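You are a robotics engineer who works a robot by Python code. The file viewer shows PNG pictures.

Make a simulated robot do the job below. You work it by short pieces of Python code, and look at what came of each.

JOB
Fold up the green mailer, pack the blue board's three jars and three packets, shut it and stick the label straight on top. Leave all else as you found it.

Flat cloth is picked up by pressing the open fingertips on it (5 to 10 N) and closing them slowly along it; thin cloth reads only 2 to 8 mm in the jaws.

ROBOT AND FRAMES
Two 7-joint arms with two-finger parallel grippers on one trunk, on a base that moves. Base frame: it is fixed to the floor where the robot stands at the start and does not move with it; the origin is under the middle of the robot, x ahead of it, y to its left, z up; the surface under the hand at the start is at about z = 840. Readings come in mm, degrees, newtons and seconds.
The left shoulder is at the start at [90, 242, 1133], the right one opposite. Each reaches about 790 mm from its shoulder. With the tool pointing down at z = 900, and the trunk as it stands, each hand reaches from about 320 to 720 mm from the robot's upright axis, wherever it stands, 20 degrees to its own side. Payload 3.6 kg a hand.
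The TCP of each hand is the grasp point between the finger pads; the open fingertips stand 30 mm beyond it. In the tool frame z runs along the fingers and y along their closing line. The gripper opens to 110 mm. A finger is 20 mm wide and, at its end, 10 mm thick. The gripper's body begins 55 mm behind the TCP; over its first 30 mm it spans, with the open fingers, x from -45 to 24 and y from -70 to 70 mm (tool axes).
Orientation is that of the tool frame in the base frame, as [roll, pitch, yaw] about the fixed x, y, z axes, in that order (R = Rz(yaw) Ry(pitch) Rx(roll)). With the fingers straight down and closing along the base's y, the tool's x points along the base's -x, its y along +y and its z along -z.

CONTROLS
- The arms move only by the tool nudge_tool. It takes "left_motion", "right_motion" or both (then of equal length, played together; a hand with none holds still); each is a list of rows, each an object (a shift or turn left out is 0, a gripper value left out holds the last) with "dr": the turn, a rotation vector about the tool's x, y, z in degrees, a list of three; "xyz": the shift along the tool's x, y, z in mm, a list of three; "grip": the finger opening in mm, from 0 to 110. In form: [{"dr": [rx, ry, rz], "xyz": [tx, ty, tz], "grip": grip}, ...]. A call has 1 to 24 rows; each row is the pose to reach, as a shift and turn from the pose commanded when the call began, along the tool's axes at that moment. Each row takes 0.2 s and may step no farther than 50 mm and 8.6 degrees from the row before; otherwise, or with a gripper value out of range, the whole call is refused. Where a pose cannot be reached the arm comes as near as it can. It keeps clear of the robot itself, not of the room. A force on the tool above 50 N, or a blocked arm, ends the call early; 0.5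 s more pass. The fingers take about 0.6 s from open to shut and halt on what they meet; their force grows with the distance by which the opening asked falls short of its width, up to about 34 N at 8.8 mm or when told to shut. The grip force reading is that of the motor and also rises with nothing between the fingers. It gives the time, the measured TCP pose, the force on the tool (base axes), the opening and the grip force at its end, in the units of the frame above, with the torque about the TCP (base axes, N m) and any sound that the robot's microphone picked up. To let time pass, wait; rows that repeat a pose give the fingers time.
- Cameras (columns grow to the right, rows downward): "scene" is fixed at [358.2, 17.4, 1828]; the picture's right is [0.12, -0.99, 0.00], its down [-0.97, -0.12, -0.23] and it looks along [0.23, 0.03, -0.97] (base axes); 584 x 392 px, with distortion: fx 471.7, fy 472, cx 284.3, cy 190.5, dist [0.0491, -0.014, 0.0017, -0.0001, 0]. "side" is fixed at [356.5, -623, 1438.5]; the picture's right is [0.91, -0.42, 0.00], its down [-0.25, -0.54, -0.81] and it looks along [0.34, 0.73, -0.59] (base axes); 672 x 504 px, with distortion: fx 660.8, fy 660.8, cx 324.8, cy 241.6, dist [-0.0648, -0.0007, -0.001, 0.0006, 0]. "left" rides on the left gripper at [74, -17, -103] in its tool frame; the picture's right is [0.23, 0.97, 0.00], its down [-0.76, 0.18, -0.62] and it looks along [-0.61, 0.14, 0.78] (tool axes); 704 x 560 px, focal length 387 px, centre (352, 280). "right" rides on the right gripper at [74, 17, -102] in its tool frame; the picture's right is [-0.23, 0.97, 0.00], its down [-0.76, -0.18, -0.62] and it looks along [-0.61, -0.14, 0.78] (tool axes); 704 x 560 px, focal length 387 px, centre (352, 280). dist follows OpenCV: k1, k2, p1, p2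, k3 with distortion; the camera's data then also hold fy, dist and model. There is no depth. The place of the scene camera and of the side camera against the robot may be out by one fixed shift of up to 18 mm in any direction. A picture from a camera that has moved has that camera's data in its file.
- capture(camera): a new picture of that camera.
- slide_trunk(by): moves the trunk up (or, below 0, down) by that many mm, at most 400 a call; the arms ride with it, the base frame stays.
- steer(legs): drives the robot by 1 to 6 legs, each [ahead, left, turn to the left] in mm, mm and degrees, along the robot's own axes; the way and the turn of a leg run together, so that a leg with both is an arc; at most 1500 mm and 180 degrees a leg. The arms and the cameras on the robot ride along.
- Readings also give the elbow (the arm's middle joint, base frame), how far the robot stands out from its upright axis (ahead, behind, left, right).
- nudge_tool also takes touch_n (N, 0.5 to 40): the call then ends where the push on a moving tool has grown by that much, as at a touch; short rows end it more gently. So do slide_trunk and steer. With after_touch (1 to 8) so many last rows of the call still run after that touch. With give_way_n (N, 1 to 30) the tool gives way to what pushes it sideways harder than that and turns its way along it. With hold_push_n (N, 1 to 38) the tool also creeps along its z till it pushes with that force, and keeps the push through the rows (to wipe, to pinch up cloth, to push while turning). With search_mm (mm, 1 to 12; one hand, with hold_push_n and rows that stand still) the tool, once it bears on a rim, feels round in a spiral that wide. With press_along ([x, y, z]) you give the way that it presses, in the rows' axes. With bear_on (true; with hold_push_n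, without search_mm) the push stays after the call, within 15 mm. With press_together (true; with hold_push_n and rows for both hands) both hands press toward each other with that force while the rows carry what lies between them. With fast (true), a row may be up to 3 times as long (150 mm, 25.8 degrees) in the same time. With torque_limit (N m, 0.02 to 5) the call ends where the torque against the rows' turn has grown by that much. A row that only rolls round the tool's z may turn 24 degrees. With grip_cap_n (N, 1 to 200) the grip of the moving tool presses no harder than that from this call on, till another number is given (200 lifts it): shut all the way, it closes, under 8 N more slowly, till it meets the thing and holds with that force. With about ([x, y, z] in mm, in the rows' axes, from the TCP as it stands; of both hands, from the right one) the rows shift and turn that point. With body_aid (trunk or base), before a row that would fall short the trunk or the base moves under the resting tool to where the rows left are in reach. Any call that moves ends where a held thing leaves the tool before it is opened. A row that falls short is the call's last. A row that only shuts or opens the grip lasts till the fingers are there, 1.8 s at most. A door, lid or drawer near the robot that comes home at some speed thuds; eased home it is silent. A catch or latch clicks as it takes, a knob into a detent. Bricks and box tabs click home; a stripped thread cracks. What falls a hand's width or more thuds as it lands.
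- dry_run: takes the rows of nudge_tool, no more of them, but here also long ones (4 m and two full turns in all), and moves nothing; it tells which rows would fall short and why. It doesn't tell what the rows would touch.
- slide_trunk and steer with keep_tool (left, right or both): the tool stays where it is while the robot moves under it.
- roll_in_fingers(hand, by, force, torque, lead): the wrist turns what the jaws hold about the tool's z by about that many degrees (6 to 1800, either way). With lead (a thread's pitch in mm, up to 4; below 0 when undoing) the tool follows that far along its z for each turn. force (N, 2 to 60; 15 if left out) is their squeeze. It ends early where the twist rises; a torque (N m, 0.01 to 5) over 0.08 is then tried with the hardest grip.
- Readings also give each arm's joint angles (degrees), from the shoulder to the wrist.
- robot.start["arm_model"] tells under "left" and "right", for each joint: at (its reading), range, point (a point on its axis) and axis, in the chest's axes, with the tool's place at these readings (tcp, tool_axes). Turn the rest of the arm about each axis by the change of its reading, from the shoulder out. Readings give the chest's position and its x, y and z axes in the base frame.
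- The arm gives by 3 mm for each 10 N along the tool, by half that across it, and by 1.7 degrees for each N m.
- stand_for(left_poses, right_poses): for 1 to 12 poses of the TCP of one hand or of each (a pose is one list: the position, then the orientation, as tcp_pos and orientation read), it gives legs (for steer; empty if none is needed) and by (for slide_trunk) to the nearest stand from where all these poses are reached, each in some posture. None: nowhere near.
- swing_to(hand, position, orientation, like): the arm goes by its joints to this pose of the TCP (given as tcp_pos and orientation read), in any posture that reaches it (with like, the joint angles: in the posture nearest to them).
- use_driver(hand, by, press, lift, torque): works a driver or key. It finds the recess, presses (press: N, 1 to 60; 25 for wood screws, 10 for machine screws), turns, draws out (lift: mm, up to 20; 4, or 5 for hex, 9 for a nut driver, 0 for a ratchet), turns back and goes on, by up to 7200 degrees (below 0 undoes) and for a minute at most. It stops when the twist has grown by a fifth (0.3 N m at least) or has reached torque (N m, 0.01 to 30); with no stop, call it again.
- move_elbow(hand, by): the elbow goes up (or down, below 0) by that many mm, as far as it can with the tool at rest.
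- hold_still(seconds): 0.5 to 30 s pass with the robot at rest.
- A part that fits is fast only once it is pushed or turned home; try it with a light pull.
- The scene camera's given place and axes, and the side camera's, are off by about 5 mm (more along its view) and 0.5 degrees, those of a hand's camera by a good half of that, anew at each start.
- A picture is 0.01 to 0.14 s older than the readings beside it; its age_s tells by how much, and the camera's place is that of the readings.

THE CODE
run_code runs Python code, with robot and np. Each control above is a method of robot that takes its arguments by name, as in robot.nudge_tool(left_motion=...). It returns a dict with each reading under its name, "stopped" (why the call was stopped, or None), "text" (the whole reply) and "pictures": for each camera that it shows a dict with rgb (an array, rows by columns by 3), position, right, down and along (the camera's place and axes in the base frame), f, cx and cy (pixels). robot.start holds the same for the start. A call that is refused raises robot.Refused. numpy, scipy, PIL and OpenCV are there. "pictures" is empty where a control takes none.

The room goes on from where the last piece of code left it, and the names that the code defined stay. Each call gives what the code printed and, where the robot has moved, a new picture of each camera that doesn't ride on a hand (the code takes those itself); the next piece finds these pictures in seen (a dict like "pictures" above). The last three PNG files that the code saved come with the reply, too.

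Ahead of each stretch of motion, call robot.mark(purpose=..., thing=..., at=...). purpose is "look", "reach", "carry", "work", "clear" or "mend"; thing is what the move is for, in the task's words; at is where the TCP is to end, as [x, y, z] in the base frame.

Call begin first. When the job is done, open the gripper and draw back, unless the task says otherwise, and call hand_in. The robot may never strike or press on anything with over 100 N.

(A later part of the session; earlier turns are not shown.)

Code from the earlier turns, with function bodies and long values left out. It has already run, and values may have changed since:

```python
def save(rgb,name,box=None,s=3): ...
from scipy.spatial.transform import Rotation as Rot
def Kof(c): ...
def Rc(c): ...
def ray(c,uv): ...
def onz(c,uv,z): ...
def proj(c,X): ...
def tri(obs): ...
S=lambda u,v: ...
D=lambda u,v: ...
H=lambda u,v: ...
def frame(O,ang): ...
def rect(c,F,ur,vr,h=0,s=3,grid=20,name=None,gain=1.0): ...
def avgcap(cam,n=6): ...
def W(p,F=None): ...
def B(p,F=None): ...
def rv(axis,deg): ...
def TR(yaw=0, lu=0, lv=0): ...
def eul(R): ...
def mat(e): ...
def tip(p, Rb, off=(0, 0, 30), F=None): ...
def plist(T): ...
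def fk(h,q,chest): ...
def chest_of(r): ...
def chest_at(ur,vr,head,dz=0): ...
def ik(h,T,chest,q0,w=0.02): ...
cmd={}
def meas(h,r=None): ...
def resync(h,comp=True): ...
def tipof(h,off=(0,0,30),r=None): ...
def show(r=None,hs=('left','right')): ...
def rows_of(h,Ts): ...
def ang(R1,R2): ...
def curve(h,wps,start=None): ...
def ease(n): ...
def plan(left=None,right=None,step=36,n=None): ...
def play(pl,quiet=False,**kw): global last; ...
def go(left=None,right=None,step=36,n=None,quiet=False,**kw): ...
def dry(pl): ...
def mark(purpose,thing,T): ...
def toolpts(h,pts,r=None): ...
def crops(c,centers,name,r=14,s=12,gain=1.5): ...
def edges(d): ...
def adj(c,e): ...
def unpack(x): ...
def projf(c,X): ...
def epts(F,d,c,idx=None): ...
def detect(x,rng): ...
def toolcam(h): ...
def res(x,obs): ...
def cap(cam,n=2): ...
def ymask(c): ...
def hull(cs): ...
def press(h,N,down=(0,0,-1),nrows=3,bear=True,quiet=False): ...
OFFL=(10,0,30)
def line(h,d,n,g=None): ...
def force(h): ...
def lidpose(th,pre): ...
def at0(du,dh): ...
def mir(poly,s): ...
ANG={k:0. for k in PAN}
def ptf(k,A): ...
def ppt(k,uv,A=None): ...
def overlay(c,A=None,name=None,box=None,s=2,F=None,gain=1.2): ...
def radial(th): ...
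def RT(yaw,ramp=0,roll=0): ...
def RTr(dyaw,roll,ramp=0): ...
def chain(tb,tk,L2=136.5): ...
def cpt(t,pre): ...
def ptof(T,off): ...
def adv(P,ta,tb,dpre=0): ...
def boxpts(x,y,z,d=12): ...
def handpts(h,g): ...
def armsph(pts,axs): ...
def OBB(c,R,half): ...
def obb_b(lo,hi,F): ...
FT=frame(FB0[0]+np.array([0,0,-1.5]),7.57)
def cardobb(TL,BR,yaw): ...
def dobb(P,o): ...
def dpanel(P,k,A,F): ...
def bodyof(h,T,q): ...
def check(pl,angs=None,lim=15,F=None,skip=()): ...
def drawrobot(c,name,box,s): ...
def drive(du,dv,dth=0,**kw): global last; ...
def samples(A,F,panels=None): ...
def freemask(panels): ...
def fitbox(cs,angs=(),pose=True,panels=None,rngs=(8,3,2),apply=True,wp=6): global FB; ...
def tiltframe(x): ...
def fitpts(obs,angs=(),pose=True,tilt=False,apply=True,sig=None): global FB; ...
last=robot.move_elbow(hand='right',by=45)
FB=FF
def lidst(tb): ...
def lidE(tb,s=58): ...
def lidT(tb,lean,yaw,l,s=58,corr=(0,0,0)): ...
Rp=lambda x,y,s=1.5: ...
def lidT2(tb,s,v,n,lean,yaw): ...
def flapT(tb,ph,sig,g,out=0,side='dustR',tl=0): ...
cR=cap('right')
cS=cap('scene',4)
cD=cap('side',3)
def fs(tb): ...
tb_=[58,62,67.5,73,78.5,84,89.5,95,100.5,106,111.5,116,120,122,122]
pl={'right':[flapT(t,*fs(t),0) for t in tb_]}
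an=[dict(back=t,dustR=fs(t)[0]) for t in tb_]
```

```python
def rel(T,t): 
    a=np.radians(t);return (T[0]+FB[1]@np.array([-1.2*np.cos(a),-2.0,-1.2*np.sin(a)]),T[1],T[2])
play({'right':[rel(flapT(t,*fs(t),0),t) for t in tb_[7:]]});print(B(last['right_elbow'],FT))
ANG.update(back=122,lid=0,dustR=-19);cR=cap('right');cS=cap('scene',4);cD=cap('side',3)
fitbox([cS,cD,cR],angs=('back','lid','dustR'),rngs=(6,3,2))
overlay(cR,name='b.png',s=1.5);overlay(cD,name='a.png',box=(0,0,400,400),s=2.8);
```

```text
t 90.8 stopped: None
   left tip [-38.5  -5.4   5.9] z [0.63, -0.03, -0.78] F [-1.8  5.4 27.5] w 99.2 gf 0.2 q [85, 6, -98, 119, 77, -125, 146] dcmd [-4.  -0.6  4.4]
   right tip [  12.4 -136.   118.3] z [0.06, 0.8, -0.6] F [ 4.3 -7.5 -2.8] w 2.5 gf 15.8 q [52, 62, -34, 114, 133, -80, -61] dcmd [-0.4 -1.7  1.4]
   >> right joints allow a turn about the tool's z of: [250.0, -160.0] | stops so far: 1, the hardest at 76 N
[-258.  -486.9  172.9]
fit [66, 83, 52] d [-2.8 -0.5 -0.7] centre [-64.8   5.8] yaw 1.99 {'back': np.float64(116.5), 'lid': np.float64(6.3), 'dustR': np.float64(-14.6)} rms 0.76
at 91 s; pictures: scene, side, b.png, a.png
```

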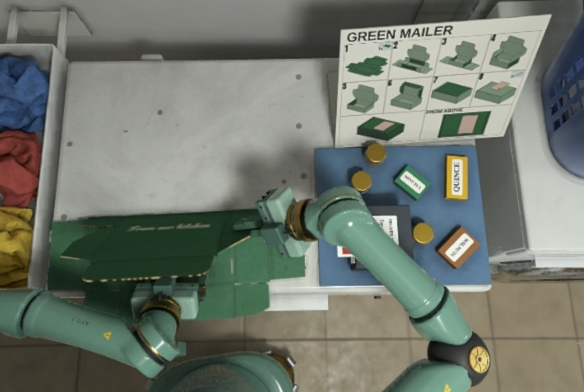

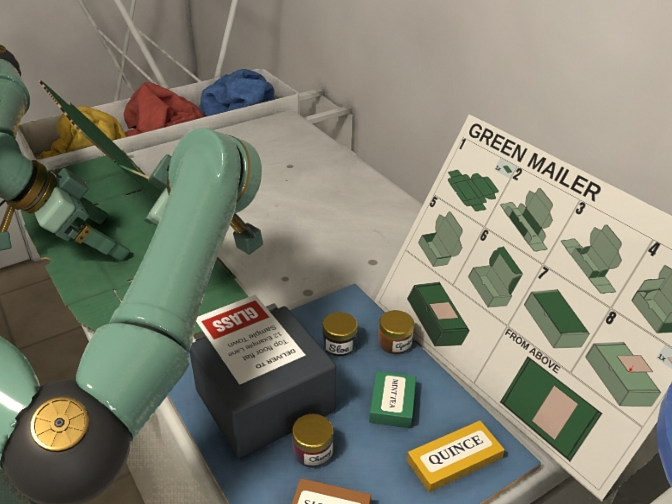

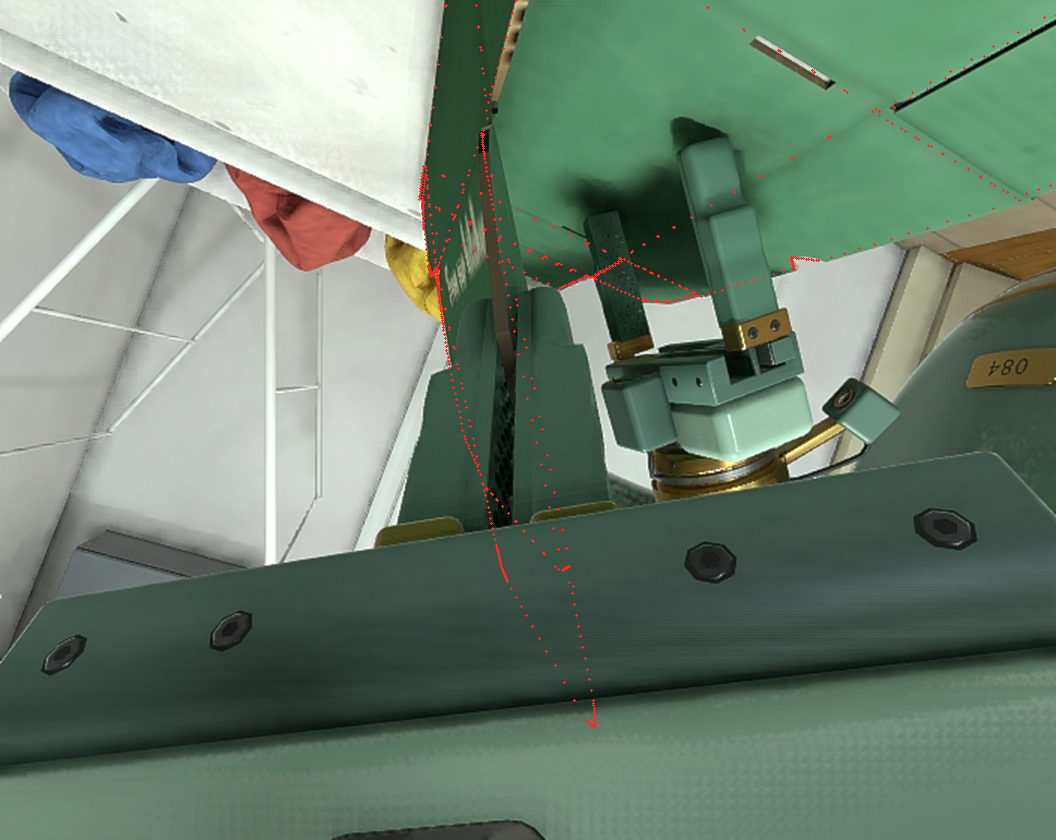

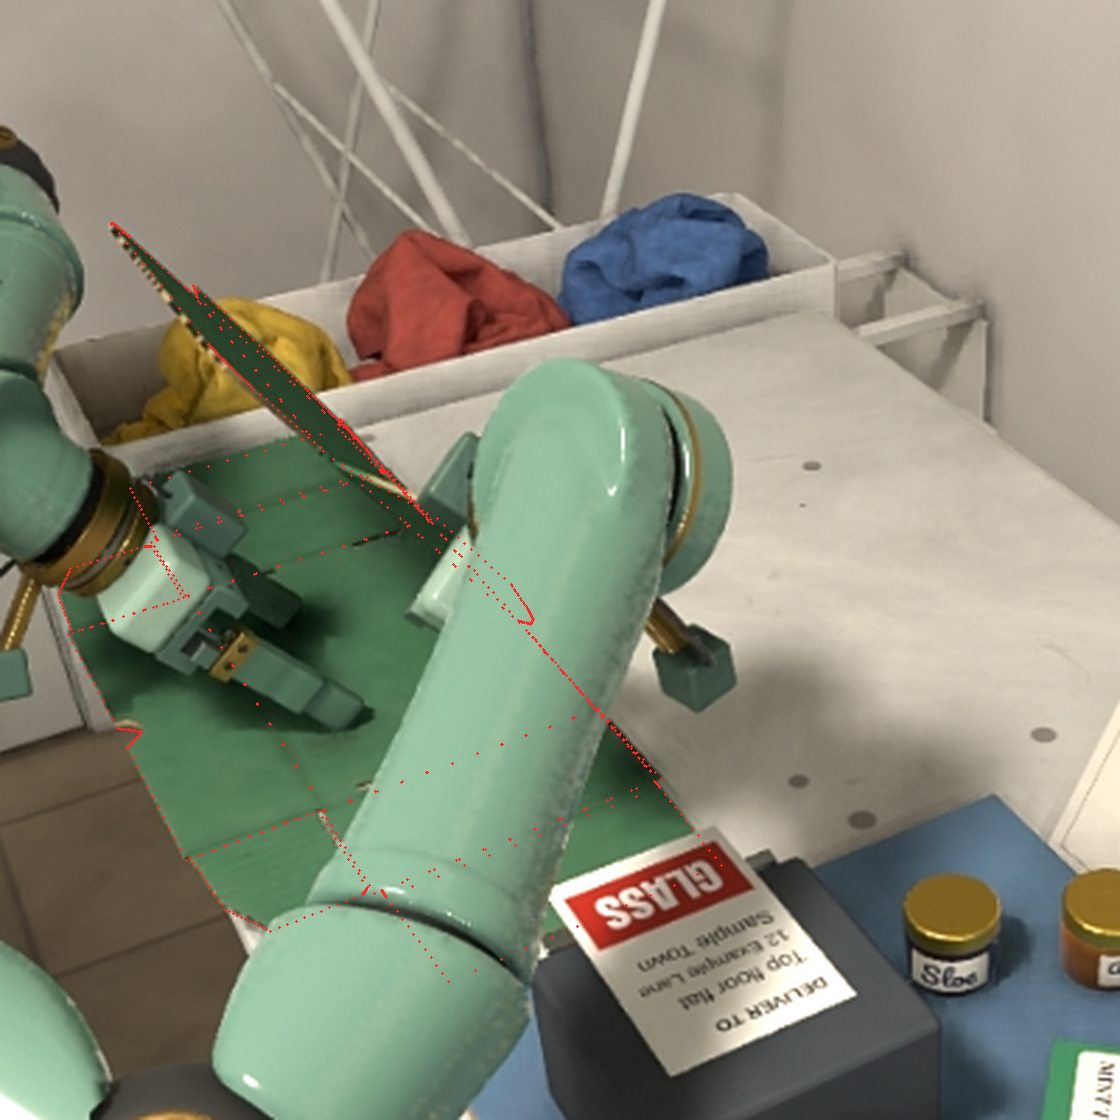

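```python
def flapR(t,ph,sg,g,dv=-3.0): 
    T=flapT(t,ph,sg,g);a=np.radians(t);return (T[0]+FB[1]@np.array([-1.0*np.cos(a),dv,-1.0*np.sin(a)]),T[1],T[2])
seq=[(123,-22,33),(125,-24,33),(125,-24,33),(122,-20,33),(117,-15,33),(111,-10,33),(105,-5,33),(99,-1,33),(95,2,33),(93,3,33)]
pl={'right':[flapR(*s,0) for s in seq]+[flapR(93,3,33,g) for g in (20,36,36)]}
check(pl,angs=[dict(back=s[0],lid=0,dustR=s[1]) for s in seq+[seq[-1]]*3],lim=18)
play(pl)
ANG.update(back=90,lid=0,dustR=3);cR=cap('right');cS=cap('scene',4);cD=cap('side',3)
fitbox([cS,cD,cR],angs=('back','lid','dustR'),rngs=(10,5,2))
overlay(cR,name='b.png',s=1.5);overlay(cD,name='a.png',box=(0,0,400,400),s=2.8);
```

```text
CHECK n=13: left/f+/base 0@0; left/f-/base 0@0; right/f+/dustR 1@9; right/f-/dustR -0@1 {'right': [60, 59, -41, 103, 137, -78, -32]}
t 94.5 stopped: None
   left tip [-35.5  -5.3   5.9] z [0.63, -0.03, -0.78] F [-2.   2.  26.3] w 99.2 gf 0.1 q [85, 6, -98, 119, 77, -125, 146] dcmd [-3.9 -0.6  4.4]
   right tip [  65.1 -136.4  129.5] z [0.07, 0.84, -0.55] F [0.8 0.6 1.1] w 35.7 gf 0.3 q [60, 59, -41, 103, 137, -78, -32] dcmd [ 0.   0.8 -1.8]
   >> right joints allow a turn about the tool's z of: [230.0, -190.0] | stops so far: 1, the hardest at 76 N
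fit [110, 100, 69] d [ 0.2 -0.2  0.1] centre [-64.5   5.6] yaw 2.07 {'back': np.float64(85.0), 'lid': np.float64(1.2), 'dustR': np.float64(4.6)} rms 0.70
at 94 s; pictures: scene, side, b.png, a.png
```

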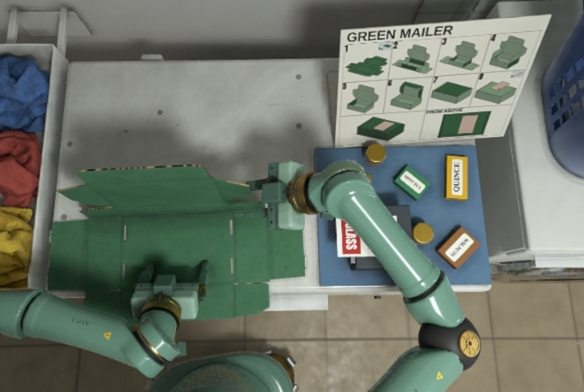

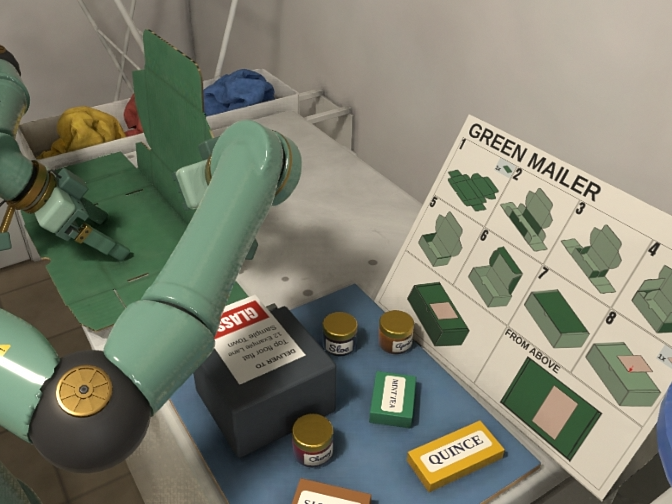

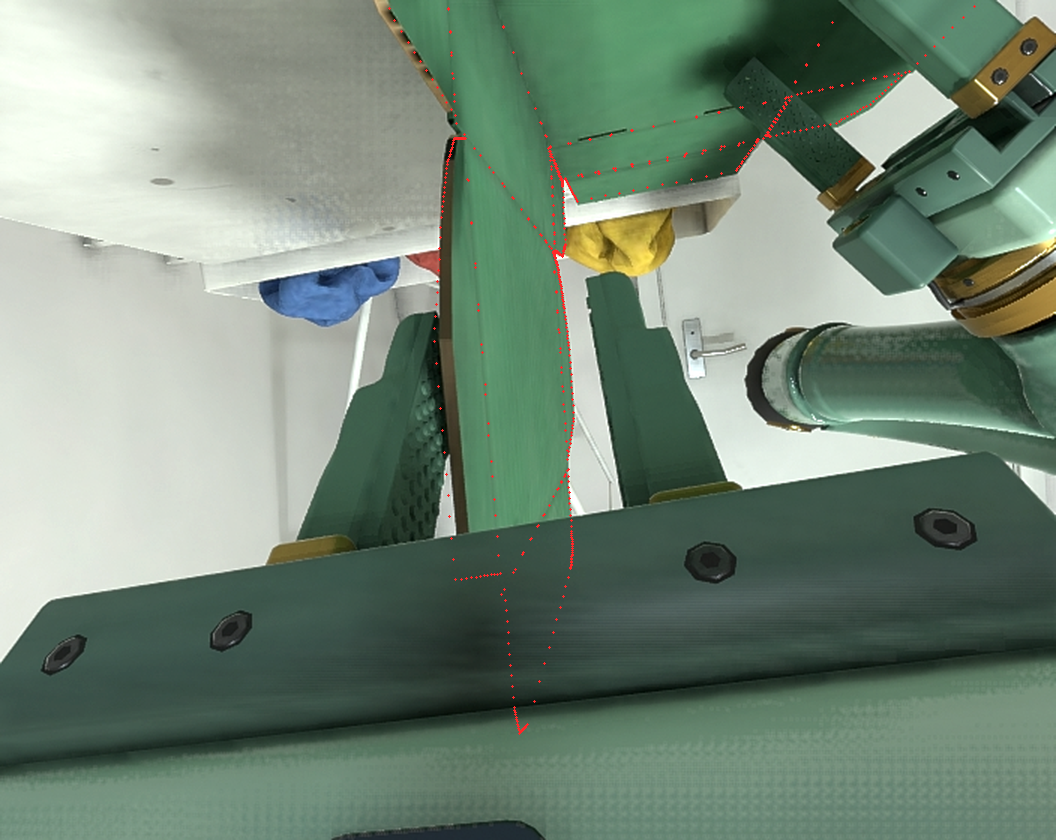

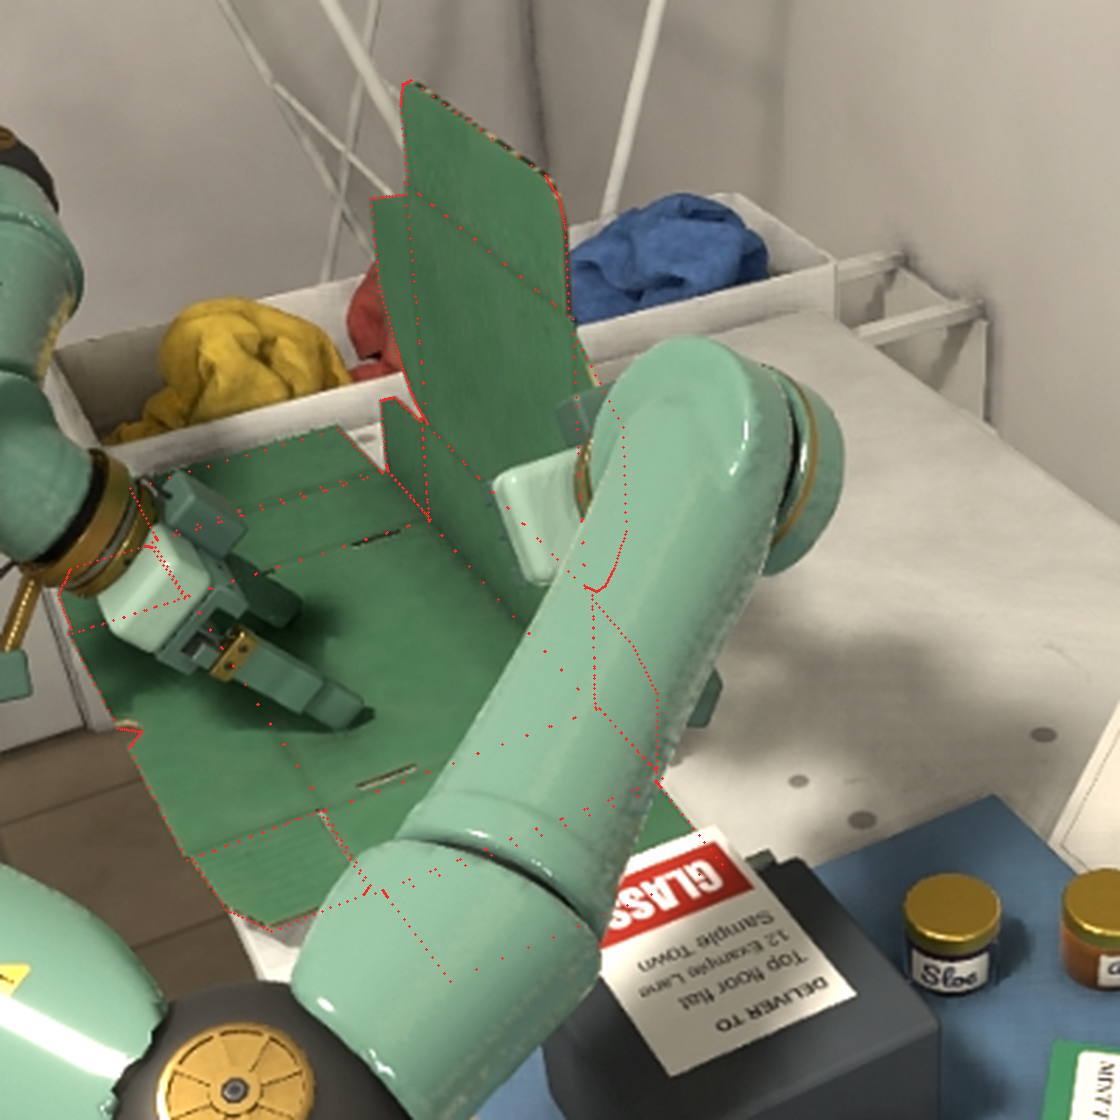

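```python
p,R=cmd['right']
play({'right':[(p,R,70),(p,R,90),(p,R,90)]})
ANG.update(back=80);cR=cap('right');cS=cap('scene',4);cD=cap('side',3)
fitbox([cS,cD,cR],angs=('back','lid','dustR'),rngs=(12,5,2))
overlay(cR,name='b.png',s=1.5);
```

```text
t 95.4 stopped: None
   left tip [-35.8  -5.    5.9] z [0.63, -0.03, -0.78] F [-1.5  3.6 26.5] w 99.2 gf 0.0 q [85, 6, -98, 119, 77, -125, 146] dcmd [-3.9 -0.6  4.4]
   right tip [  65.2 -136.3  129.8] z [0.07, 0.84, -0.55] F [ 0.  -0.4 -0.7] w 89.6 gf 0.2 q [60, 59, -41, 103, 137, -78, -32] dcmd [ 0.6  0.8 -1.5]
   >> right joints allow a turn about the tool's z of: [230.0, -190.0] | stops so far: 1, the hardest at 76 N
fit [103, 97, 82] d [-0.   0.2 -0.1] centre [-64.6   5.9] yaw 2.0 {'back': np.float64(74.1), 'lid': np.float64(1.1), 'dustR': np.float64(6.9)} rms 0.63
at 95 s; pictures: scene, side, b.png
```

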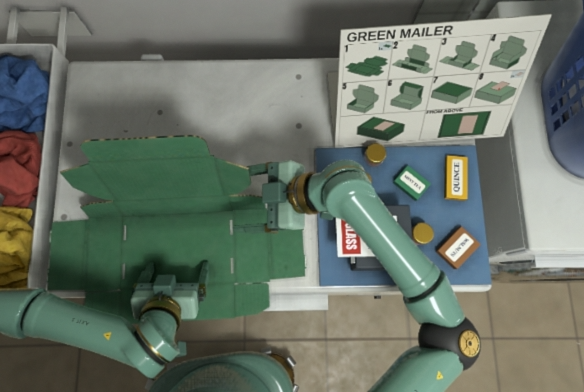

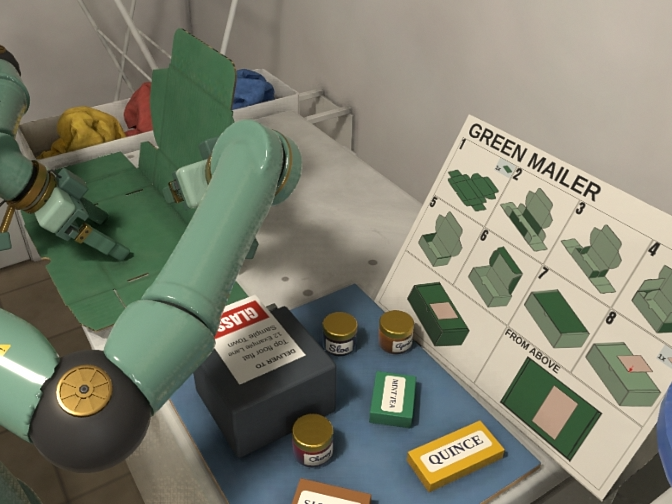

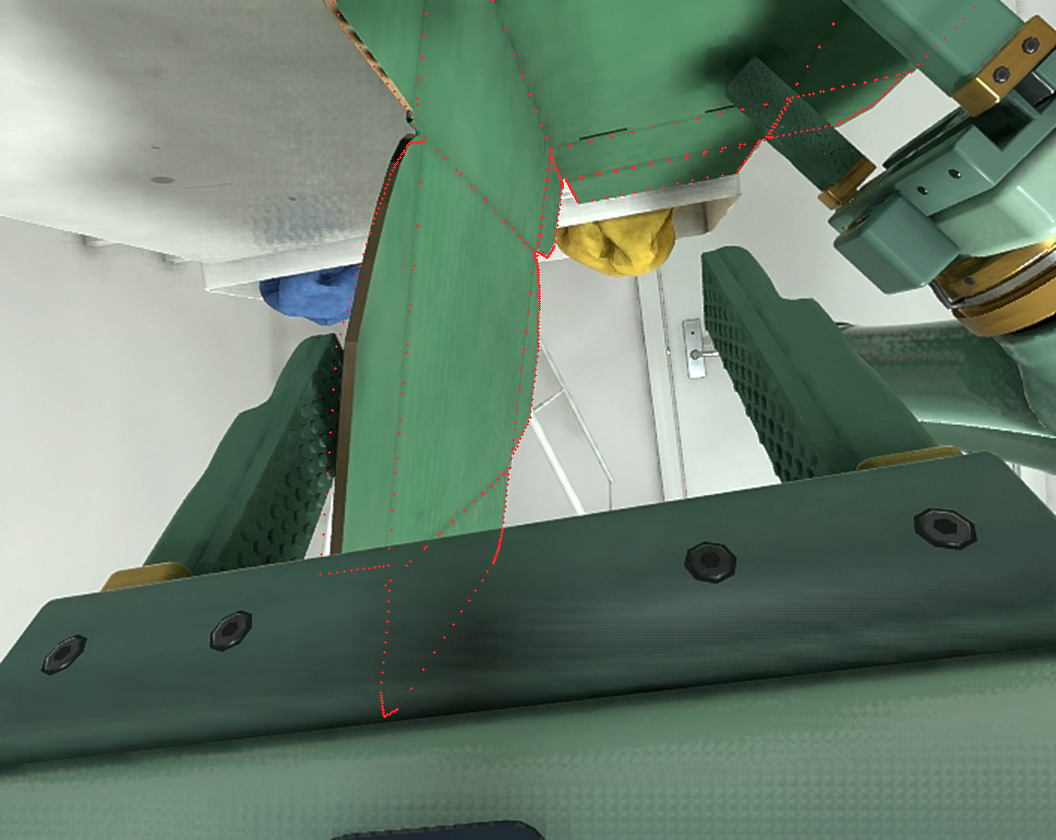

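```python
def fs2(t): return float(np.interp(t,[93,122,150],[3,-17,-24])),float(np.interp(t,[93,122,150],[33,33,33]))
tb2=[126,131,136,141,145,148,150]
pl={'right':[flapR(t,*fs2(t),0) for t in tb2]};an=[dict(back=t-3,lid=6,dustR=fs2(t)[0]) for t in tb2]
Lpark=(*tip([-175,235,60],TR(-20,-20,15)),0)
plL=plan(left=[(*tip([-50,0,14],TR(0,-38),OFFL),100),(*tip([-110,90,30],TR(-5,-28,5)),50),Lpark],step=36)
check(plL,angs=[dict(back=119,lid=6)]*len(plL['left']),lim=25);dry(plL)
check({'right':pl['right'],'left':[Lpark]*len(tb2)},angs=an,lim=30)
for lu,lv,v in [(-25,0,60),(-25,20,80),(-20,25,80)]:
    dry({'left':plL['left']+[(*tip([-140,v,-12],TR(-10,lu,lv)),0)]})
```

```text
CHECK n=11: left/f+/table 6@0; left/f+/base 4@0; left/f-/table 6@0; left/f-/base 4@0; left/f-/front 19@2; right/f+/dustR 11@0; left/f+/front 18@2; left/f+/fearL 22@4; left/IK -67@9 {'left': [75, 73, -67, 142, 113, -89, 68]}
DRY: left hand would fall short: row 6, 7, 8, 9, 10, 11 (row 6: joint 4 at its end (1 is at the shoulder); short by 25.0 mm and 2.0 degrees; the last pose is in reach with the trunk moved by 150.0 mm; with body_aid the robot looks for a place from which the rows are in reach)
CHECK n=7: left/IK -66@0; right/f+/lid 26@6; right/f+/dustR 1@0; right/f-/lid 26@6; right/f-/dustR -1@2; right/cam/label 17@6 {'right': [21, 74, -21, 135, 102, -47, -84], 'left': [83, 74, -75, 142, 112, -86, 67]}
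DRY: left hand would fall short: row 6, 7, 8, 9, 10, 11, 12 (row 6: joint 4 at its end (1 is at the shoulder); short by 25.0 mm and 2.0 degrees; the last pose is in reach with the trunk moved by 100.0 mm; with body_aid the robot looks for a place from which the rows are in reach)
DRY: left hand would fall short: row 6, 7, 8, 9, 10, 11, 12 (row 6: joint 4 at its end (1 is at the shoulder); short by 25.0 mm and 2.0 degrees; the last pose is in reach with the trunk moved by 50.0 mm; with body_aid the robot looks for a place from which the rows are in reach)
DRY: left hand would fall short: row 6, 7, 8, 9, 10, 11, 12 (row 6: joint 4 at its end (1 is at the shoulder); short by 25.0 mm and 2.0 degrees; the last pose is in reach with the trunk moved by 50.0 mm; with body_aid the robot looks for a place from which the rows are in reach)
at 95 s; pictures: scene, side
```

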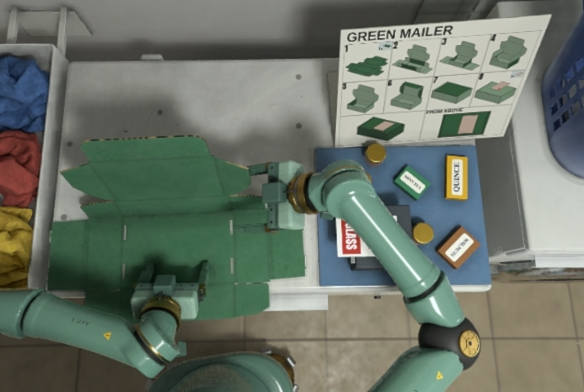

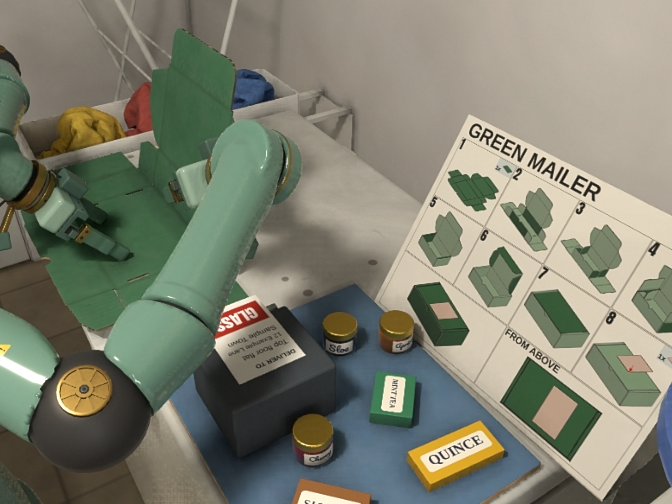

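```python
Lpark=(*tip([-75,255,110],TR(-20,0,0)),30)
plL=plan(left=[(*tip([-50,0,14],TR(0,-38),OFFL),100),(*tip([-75,110,35],TR(-8,-27,3)),70),(*tip([-80,215,70],TR(-18,-10,0)),40),Lpark],step=36)
check(plL,angs=[dict(back=119,lid=6)]*len(plL['left']),lim=25);dry(plL)
check({'right':pl['right'],'left':[Lpark]*len(tb2)},angs=an,lim=35)
for lu,lv,v,yaw in [(-25,0,40,-10),(-20,0,50,-10),(-15,10,60,-10),(-20,0,50,-60),(-20,0,50,-90)]:
    print(lu,lv,v,yaw,end=' ');dry({'left':plL['left']+[(*tip([-140,v+40,60],TR(yaw,lu/2,lv)),30),(*tip([-145,v,-12],TR(yaw,lu,lv)),30)]})
```

```text
CHECK n=11: left/f+/table 6@0; left/f+/base 4@0; left/f-/table 6@0; left/f-/base 4@0; left/f-/front 21@2; right/f+/dustR 11@0; left/f+/front 22@2; left/f+/fearL 24@3; left/f+/outL 24@3; left/body/tuck 15@5; left/body/lid 21@5; left/body/dustL 24@5 {'left': [99, 53, -78, 124, 138, -123, 89]}
DRY: every row is in reach
CHECK n=7: right/f+/lid 26@6; right/f+/dustR 1@0; right/f-/lid 26@6; right/f-/dustR -1@2; right/body/dustR 32@6; right/cam/label 17@6; right/cam/stand 33@6 {'right': [21, 74, -21, 135, 102, -47, -84], 'left': [95, 52, -73, 124, 140, -128, 92]}
-25 0 40 -10 DRY: left hand would fall short: row 12, 13 (row 12: the arm would meet the robot's body; short by 6.0 mm and 0.0 degrees; the last pose is in reach with the trunk moved by 100.0 mm; with body_aid the robot looks for a place from which the rows are in reach)
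-20 0 50 -10 DRY: left hand would fall short: row 13 (row 13: the arm would meet the robot's body; short by 78.0 mm and 9.0 degrees; the last pose is in reach with the trunk moved by 50.0 mm; with body_aid the robot looks for a place from which the rows are in reach)
-15 10 60 -10 DRY: left hand would fall short: row 13 (row 13: the arm would meet the robot's body; short by 28.0 mm and 3.0 degrees; the last pose is in reach with the trunk moved by 50.0 mm; with body_aid the robot looks for a place from which the rows are in reach)
-20 0 50 -60 DRY: every row is in reach
-20 0 50 -90 DRY: every row is in reach
at 95 s; pictures: scene, side
```

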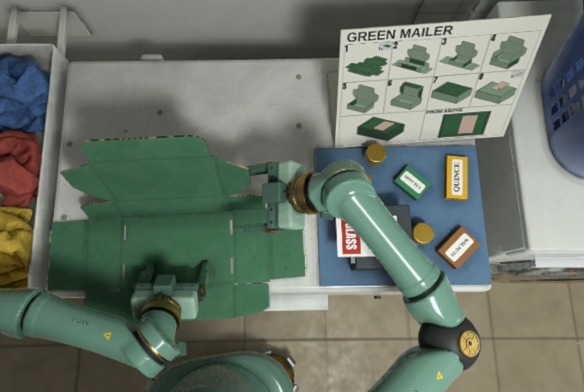

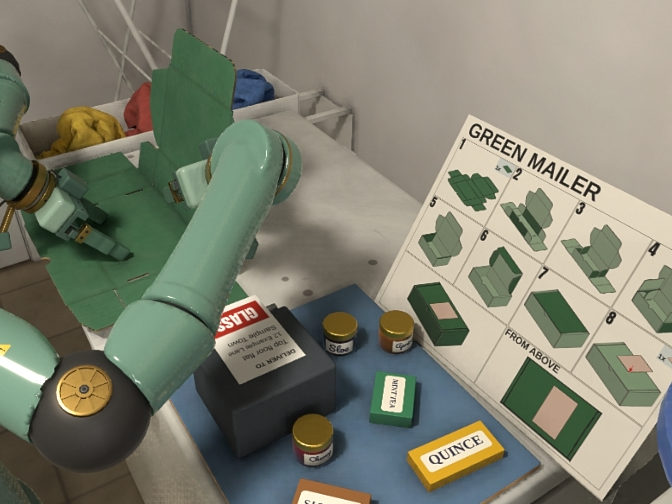

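```python
mark('work','lid and back wall of the mailer',flapR(150,-24,33,0))
seq=[(93,3,33,55),(93,3,33,20),(93,3,33,0),(93,3,33,0)]+[(t,*fs2(t),0) for t in (95,99,104,109,113,116,117)]
play({'right':[flapR(*s) for s in seq]})
Lpark=(*tip([-80,262,110],TR(-45,0,0)),30)
plL=plan(left=[(*tip([-52,0,12],TR(0,-38),OFFL),100),(*tip([-82,110,32],TR(-10,-28,3)),70),(*tip([-88,220,68],TR(-32,-10,0)),40),Lpark],step=36)
check(plL,angs=[dict(back=114,lid=6)]*len(plL['left']),lim=25)
mark('clear','green mailer (left hand out of the lid\'s way)',Lpark)
play(plL)
```

```text
t 102.1 stopped: None
   left tip [-35.8  -5.3   5.9] z [0.63, -0.03, -0.78] F [-1.5  2.7 27.6] w 99.2 gf 0.0 q [85, 6, -98, 119, 77, -125, 146] dcmd [-3.9 -0.6  4.4]
   right tip [  22.4 -136.6  119.4] z [0.08, 0.81, -0.57] F [ 1.6 -3.3  1.9] w 2.6 gf 17.6 q [50, 63, -33, 114, 132, -76, -56] dcmd [ 1.7 -0.2 -1.2]
   >> right joints allow a turn about the tool's z of: [250.0, -170.0] | stops so far: 1, the hardest at 76 N
CHECK n=13: left/f+/table 5@0; left/f+/base 4@0; left/f+/front 20@2; left/f-/table 5@0; left/f-/base 4@0; left/f-/front 18@2; right/f+/dustR -1@0; right/f-/dustR 11@0; left/f+/fearL 23@3; left/f+/outL 24@3 {'left': [98, 54, -76, 125, 139, -125, 64]}
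t 105.4 stopped: None
   left tip [-76.3 261.6 105.8] z [-0.02, -0.0, -1.0] F [0.1 0.3 0.1] w 30.0 gf 0.0 q [98, 54, -77, 123, 139, -124, 62] dcmd [ 4.5 -0.4 -4.2]
   right tip [  22.2 -135.1  121.4] z [0.08, 0.82, -0.57] F [-0.2 -0.9  4. ] w 2.6 gf 17.9 q [50, 63, -33, 114, 132, -76, -56] dcmd [1.6 1.2 0.7]
   >> left joints allow a turn about the tool's z of: [260.0, -140.0] | stops so far: 1, the hardest at 76 N
at 105 s; pictures: scene, side
```

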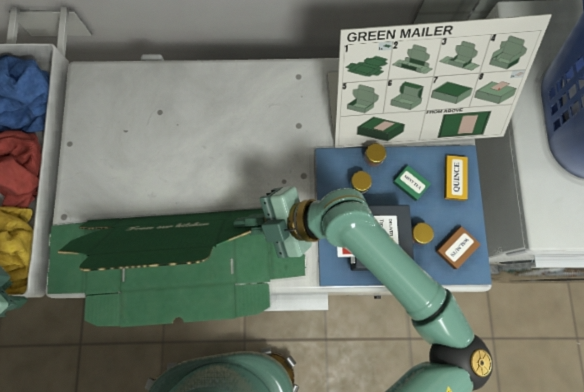

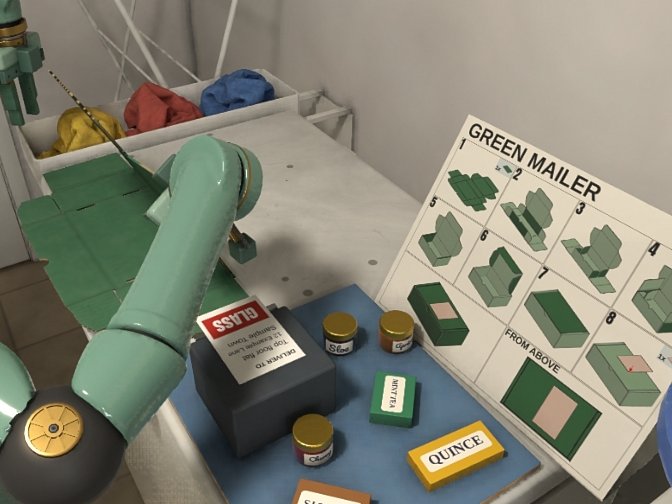

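```python
VAR={'left':20.,'right':1.}
def fuse(h,lim=1.6):
    if np.linalg.norm(last[h+'_contact_force'])>lim: return
    p,R=meas(h);K=VAR[h]/(VAR[h]+1.5);dR=Rot.from_matrix(cmd[h][1].T@R).as_rotvec()
    cmd[h]=(cmd[h][0]+K*(p-cmd[h][0]),cmd[h][1]@Rot.from_rotvec(K*dR).as_matrix());VAR[h]=(1-K)*VAR[h]+0.25
_play=play
def play(pl,quiet=False,nofuse=False,**kw):
    r=_play(pl,quiet,**kw)
    for h in pl:
        if 'hold_push_n' in kw or 'give_way_n' in kw: VAR[h]=20.
        elif r['stopped']: VAR[h]=1.5
        elif not nofuse: fuse(h)
    return r
fuse('left')
mark('work','lid and back wall of the mailer',flapR(150,-24,33,0))
tb2=[119,123,128,133,138,143,147,150,151,151,151,151]
pl={'right':[flapR(t,*fs2(t),0) for t in tb2]};check(pl,angs=[dict(back=t-3,lid=6,dustR=fs2(t)[0]) for t in tb2],lim=25);dry(pl)
play(pl)
ANG.update(back=147,lid=6,dustR=-20);cR=cap('right');cS=cap('scene',4);cD=cap('side',3)
fitbox([cS,cD,cR],angs=('back','lid','dustR'),rngs=(8,4,2))
overlay(cR,name='b.png',s=1.5);overlay(cD,name='a.png',box=(0,0,400,400),s=2.8);
```

```text
CHECK n=12: right/f+/dustR 1@0; right/f-/dustR -1@4; right/cam/label 15@8 {'right': [19, 74, -19, 136, 100, -46, -84]}
DRY: every row is in reach
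t 107.8 stopped: None
   left tip [-76.4 261.4 105.7] z [-0.02, -0.0, -1.0] F [ 1.  -0.4 -1.2] w 30.0 gf 0.1 q [99, 54, -77, 123, 140, -125, 63] dcmd [ 0.2 -0.2 -0.4]
   right tip [ -30.7 -134.2   79.6] z [0.33, 0.78, -0.54] F [ 2.9 -1.7 10.9] w 4.7 gf 18.0 q [19, 77, -20, 137, 100, -41, -86] dcmd [3.6 0.1 3.9]
   >> right joints allow a turn about the tool's z of: [260.0, -90.0] | stops so far: 1, the hardest at 76 N
fit [59, 60, 34] d [-5.   4.1  1.4] centre [-69.7   9.8] yaw 3.45 {'back': np.float64(138.5), 'lid': np.float64(16.1), 'dustR': np.float64(-33.8)} rms 0.63
at 108 s; pictures: scene, side, b.png, a.png
```

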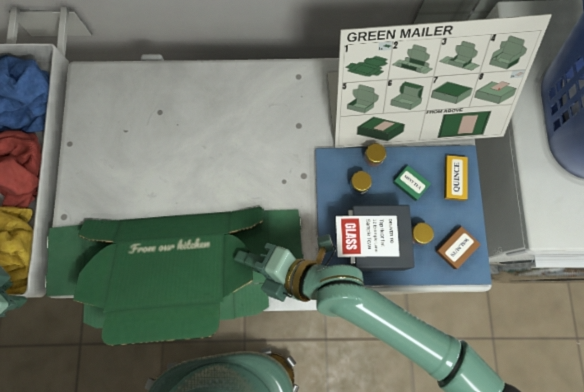

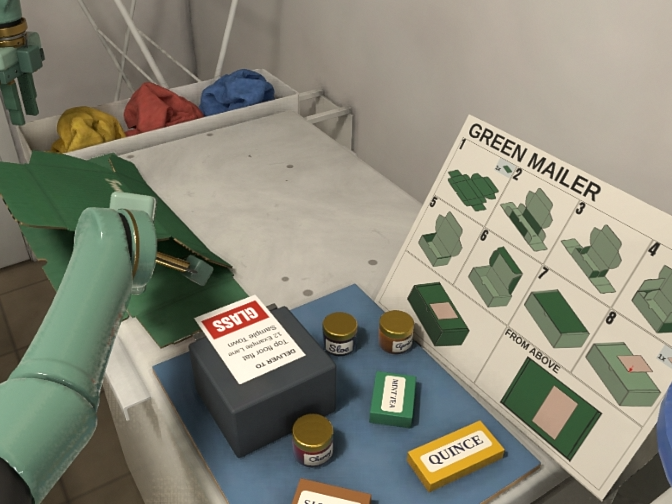

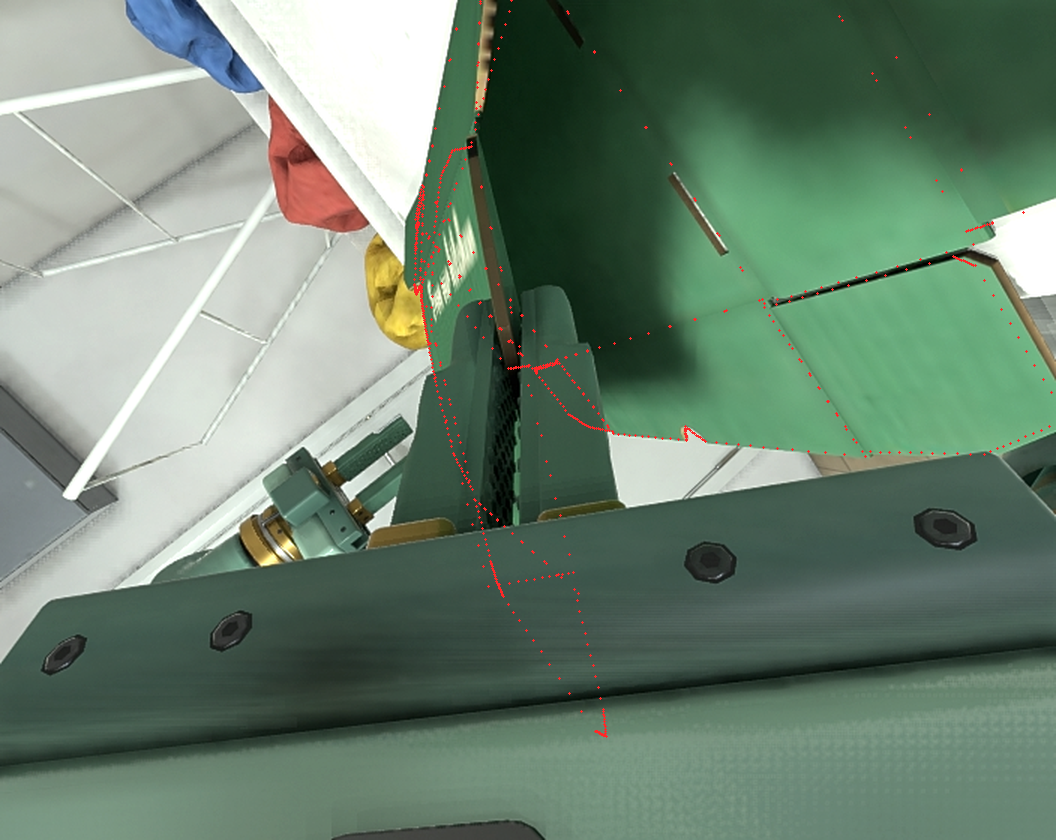

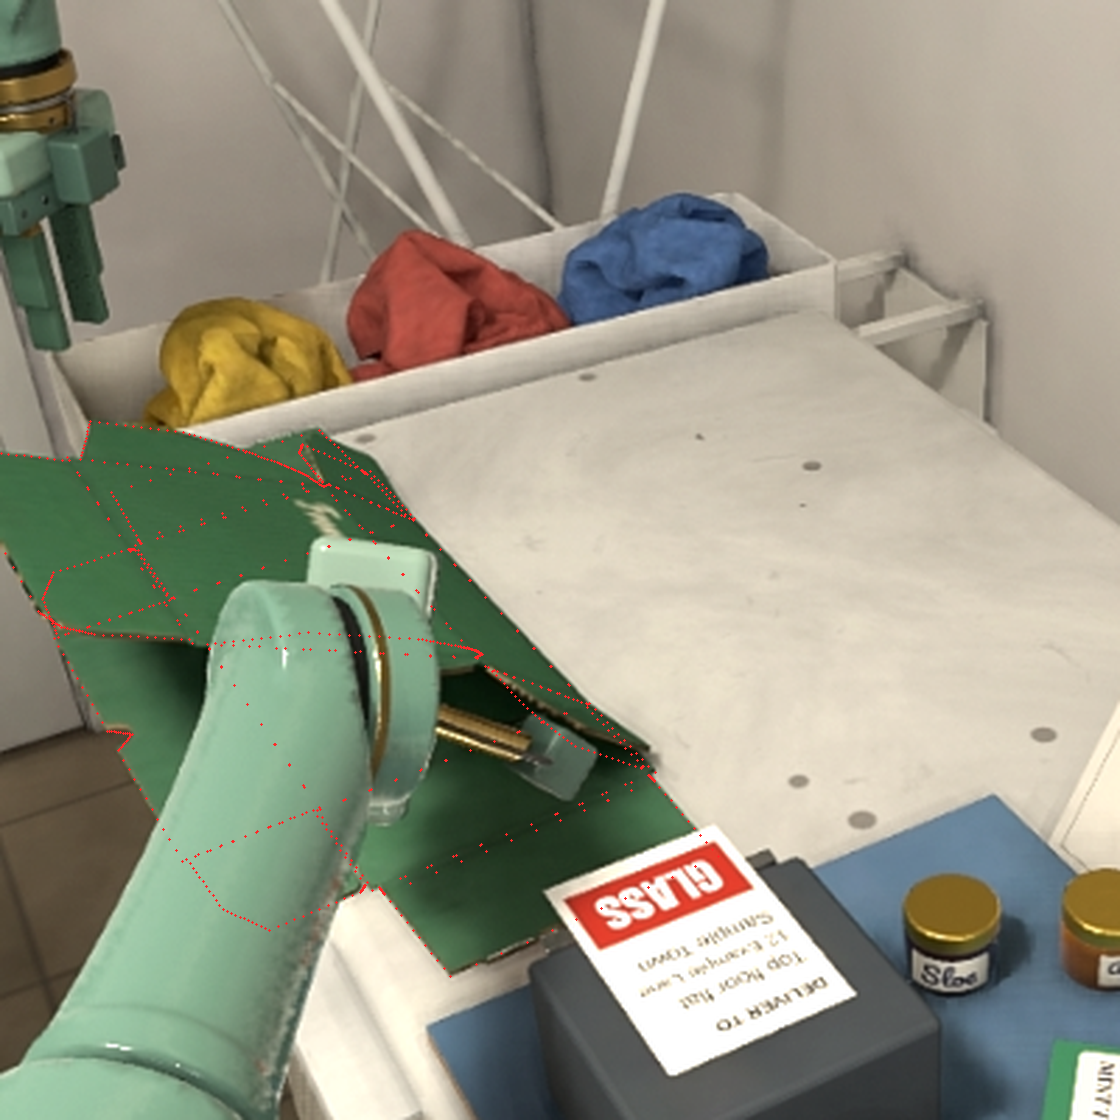

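```python
FB=frame(W([-63,3,0],FT),7.57+1.5)
seq=[(149,-24),(145,-23),(140,-21),(134.5,-19),(129,-16),(123.5,-13),(118,-10),(112.5,-7),(107,-4),(101.5,-1),(97,2),(94,4)]
T0_=cmd['right'];T1_=flapR(151,-24,33,0);dp=T0_[0]-T1_[0];dR=Rot.from_matrix(T0_[1]@T1_[1].T).as_rotvec()
rows=[]
for i,(t,ph) in enumerate(seq):
    T=flapR(t,ph,33,0);k=max(0,1-(i+1)/9);rows.append((T[0]+k*dp,Rot.from_rotvec(k*dR).as_matrix()@T[1],0))
rows+=[(rows[-1][0],rows[-1][1],g) for g in (30,70,80)]
play({'right':rows})
ANG.update(back=88,lid=2,dustR=-5);cR=cap('right');cS=cap('scene',4);cD=cap('side',3)
fitbox([cS,cD,cR],angs=('back','lid','dustR'),rngs=(12,6,3,2))
overlay(cR,name='b.png',s=1.5);overlay(cS,name='a.png',box=(30,90,350,350),s=3.5);
```

```text
t 114.2 stopped: None
   left tip [-79.7 263.7 105.5] z [-0.03, -0.0, -1.0] F [-0.5 -0.3  0.3] w 30.0 gf 0.1 q [99, 54, -77, 124, 140, -125, 63] dcmd [ 0.7 -0.2 -0.6]
   right tip [  64.3 -136.7  130.9] z [0.1, 0.83, -0.54] F [-0.2  0.   0.7] w 79.6 gf 0.2 q [58, 61, -39, 106, 135, -75, -32] dcmd [ 1.9  0.5 -0.1]
   >> right joints allow a turn about the tool's z of: [220.0, -190.0] | stops so far: 1, the hardest at 76 N
fit [110, 111, 96] d [-6.7  0.2  1.9] centre [-69.7   3. ] yaw 3.43 {'back': np.float64(77.0), 'lid': np.float64(2.6), 'dustR': np.float64(3.5)} rms 0.71
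at 114 s; pictures: scene, side, b.png, a.png
```

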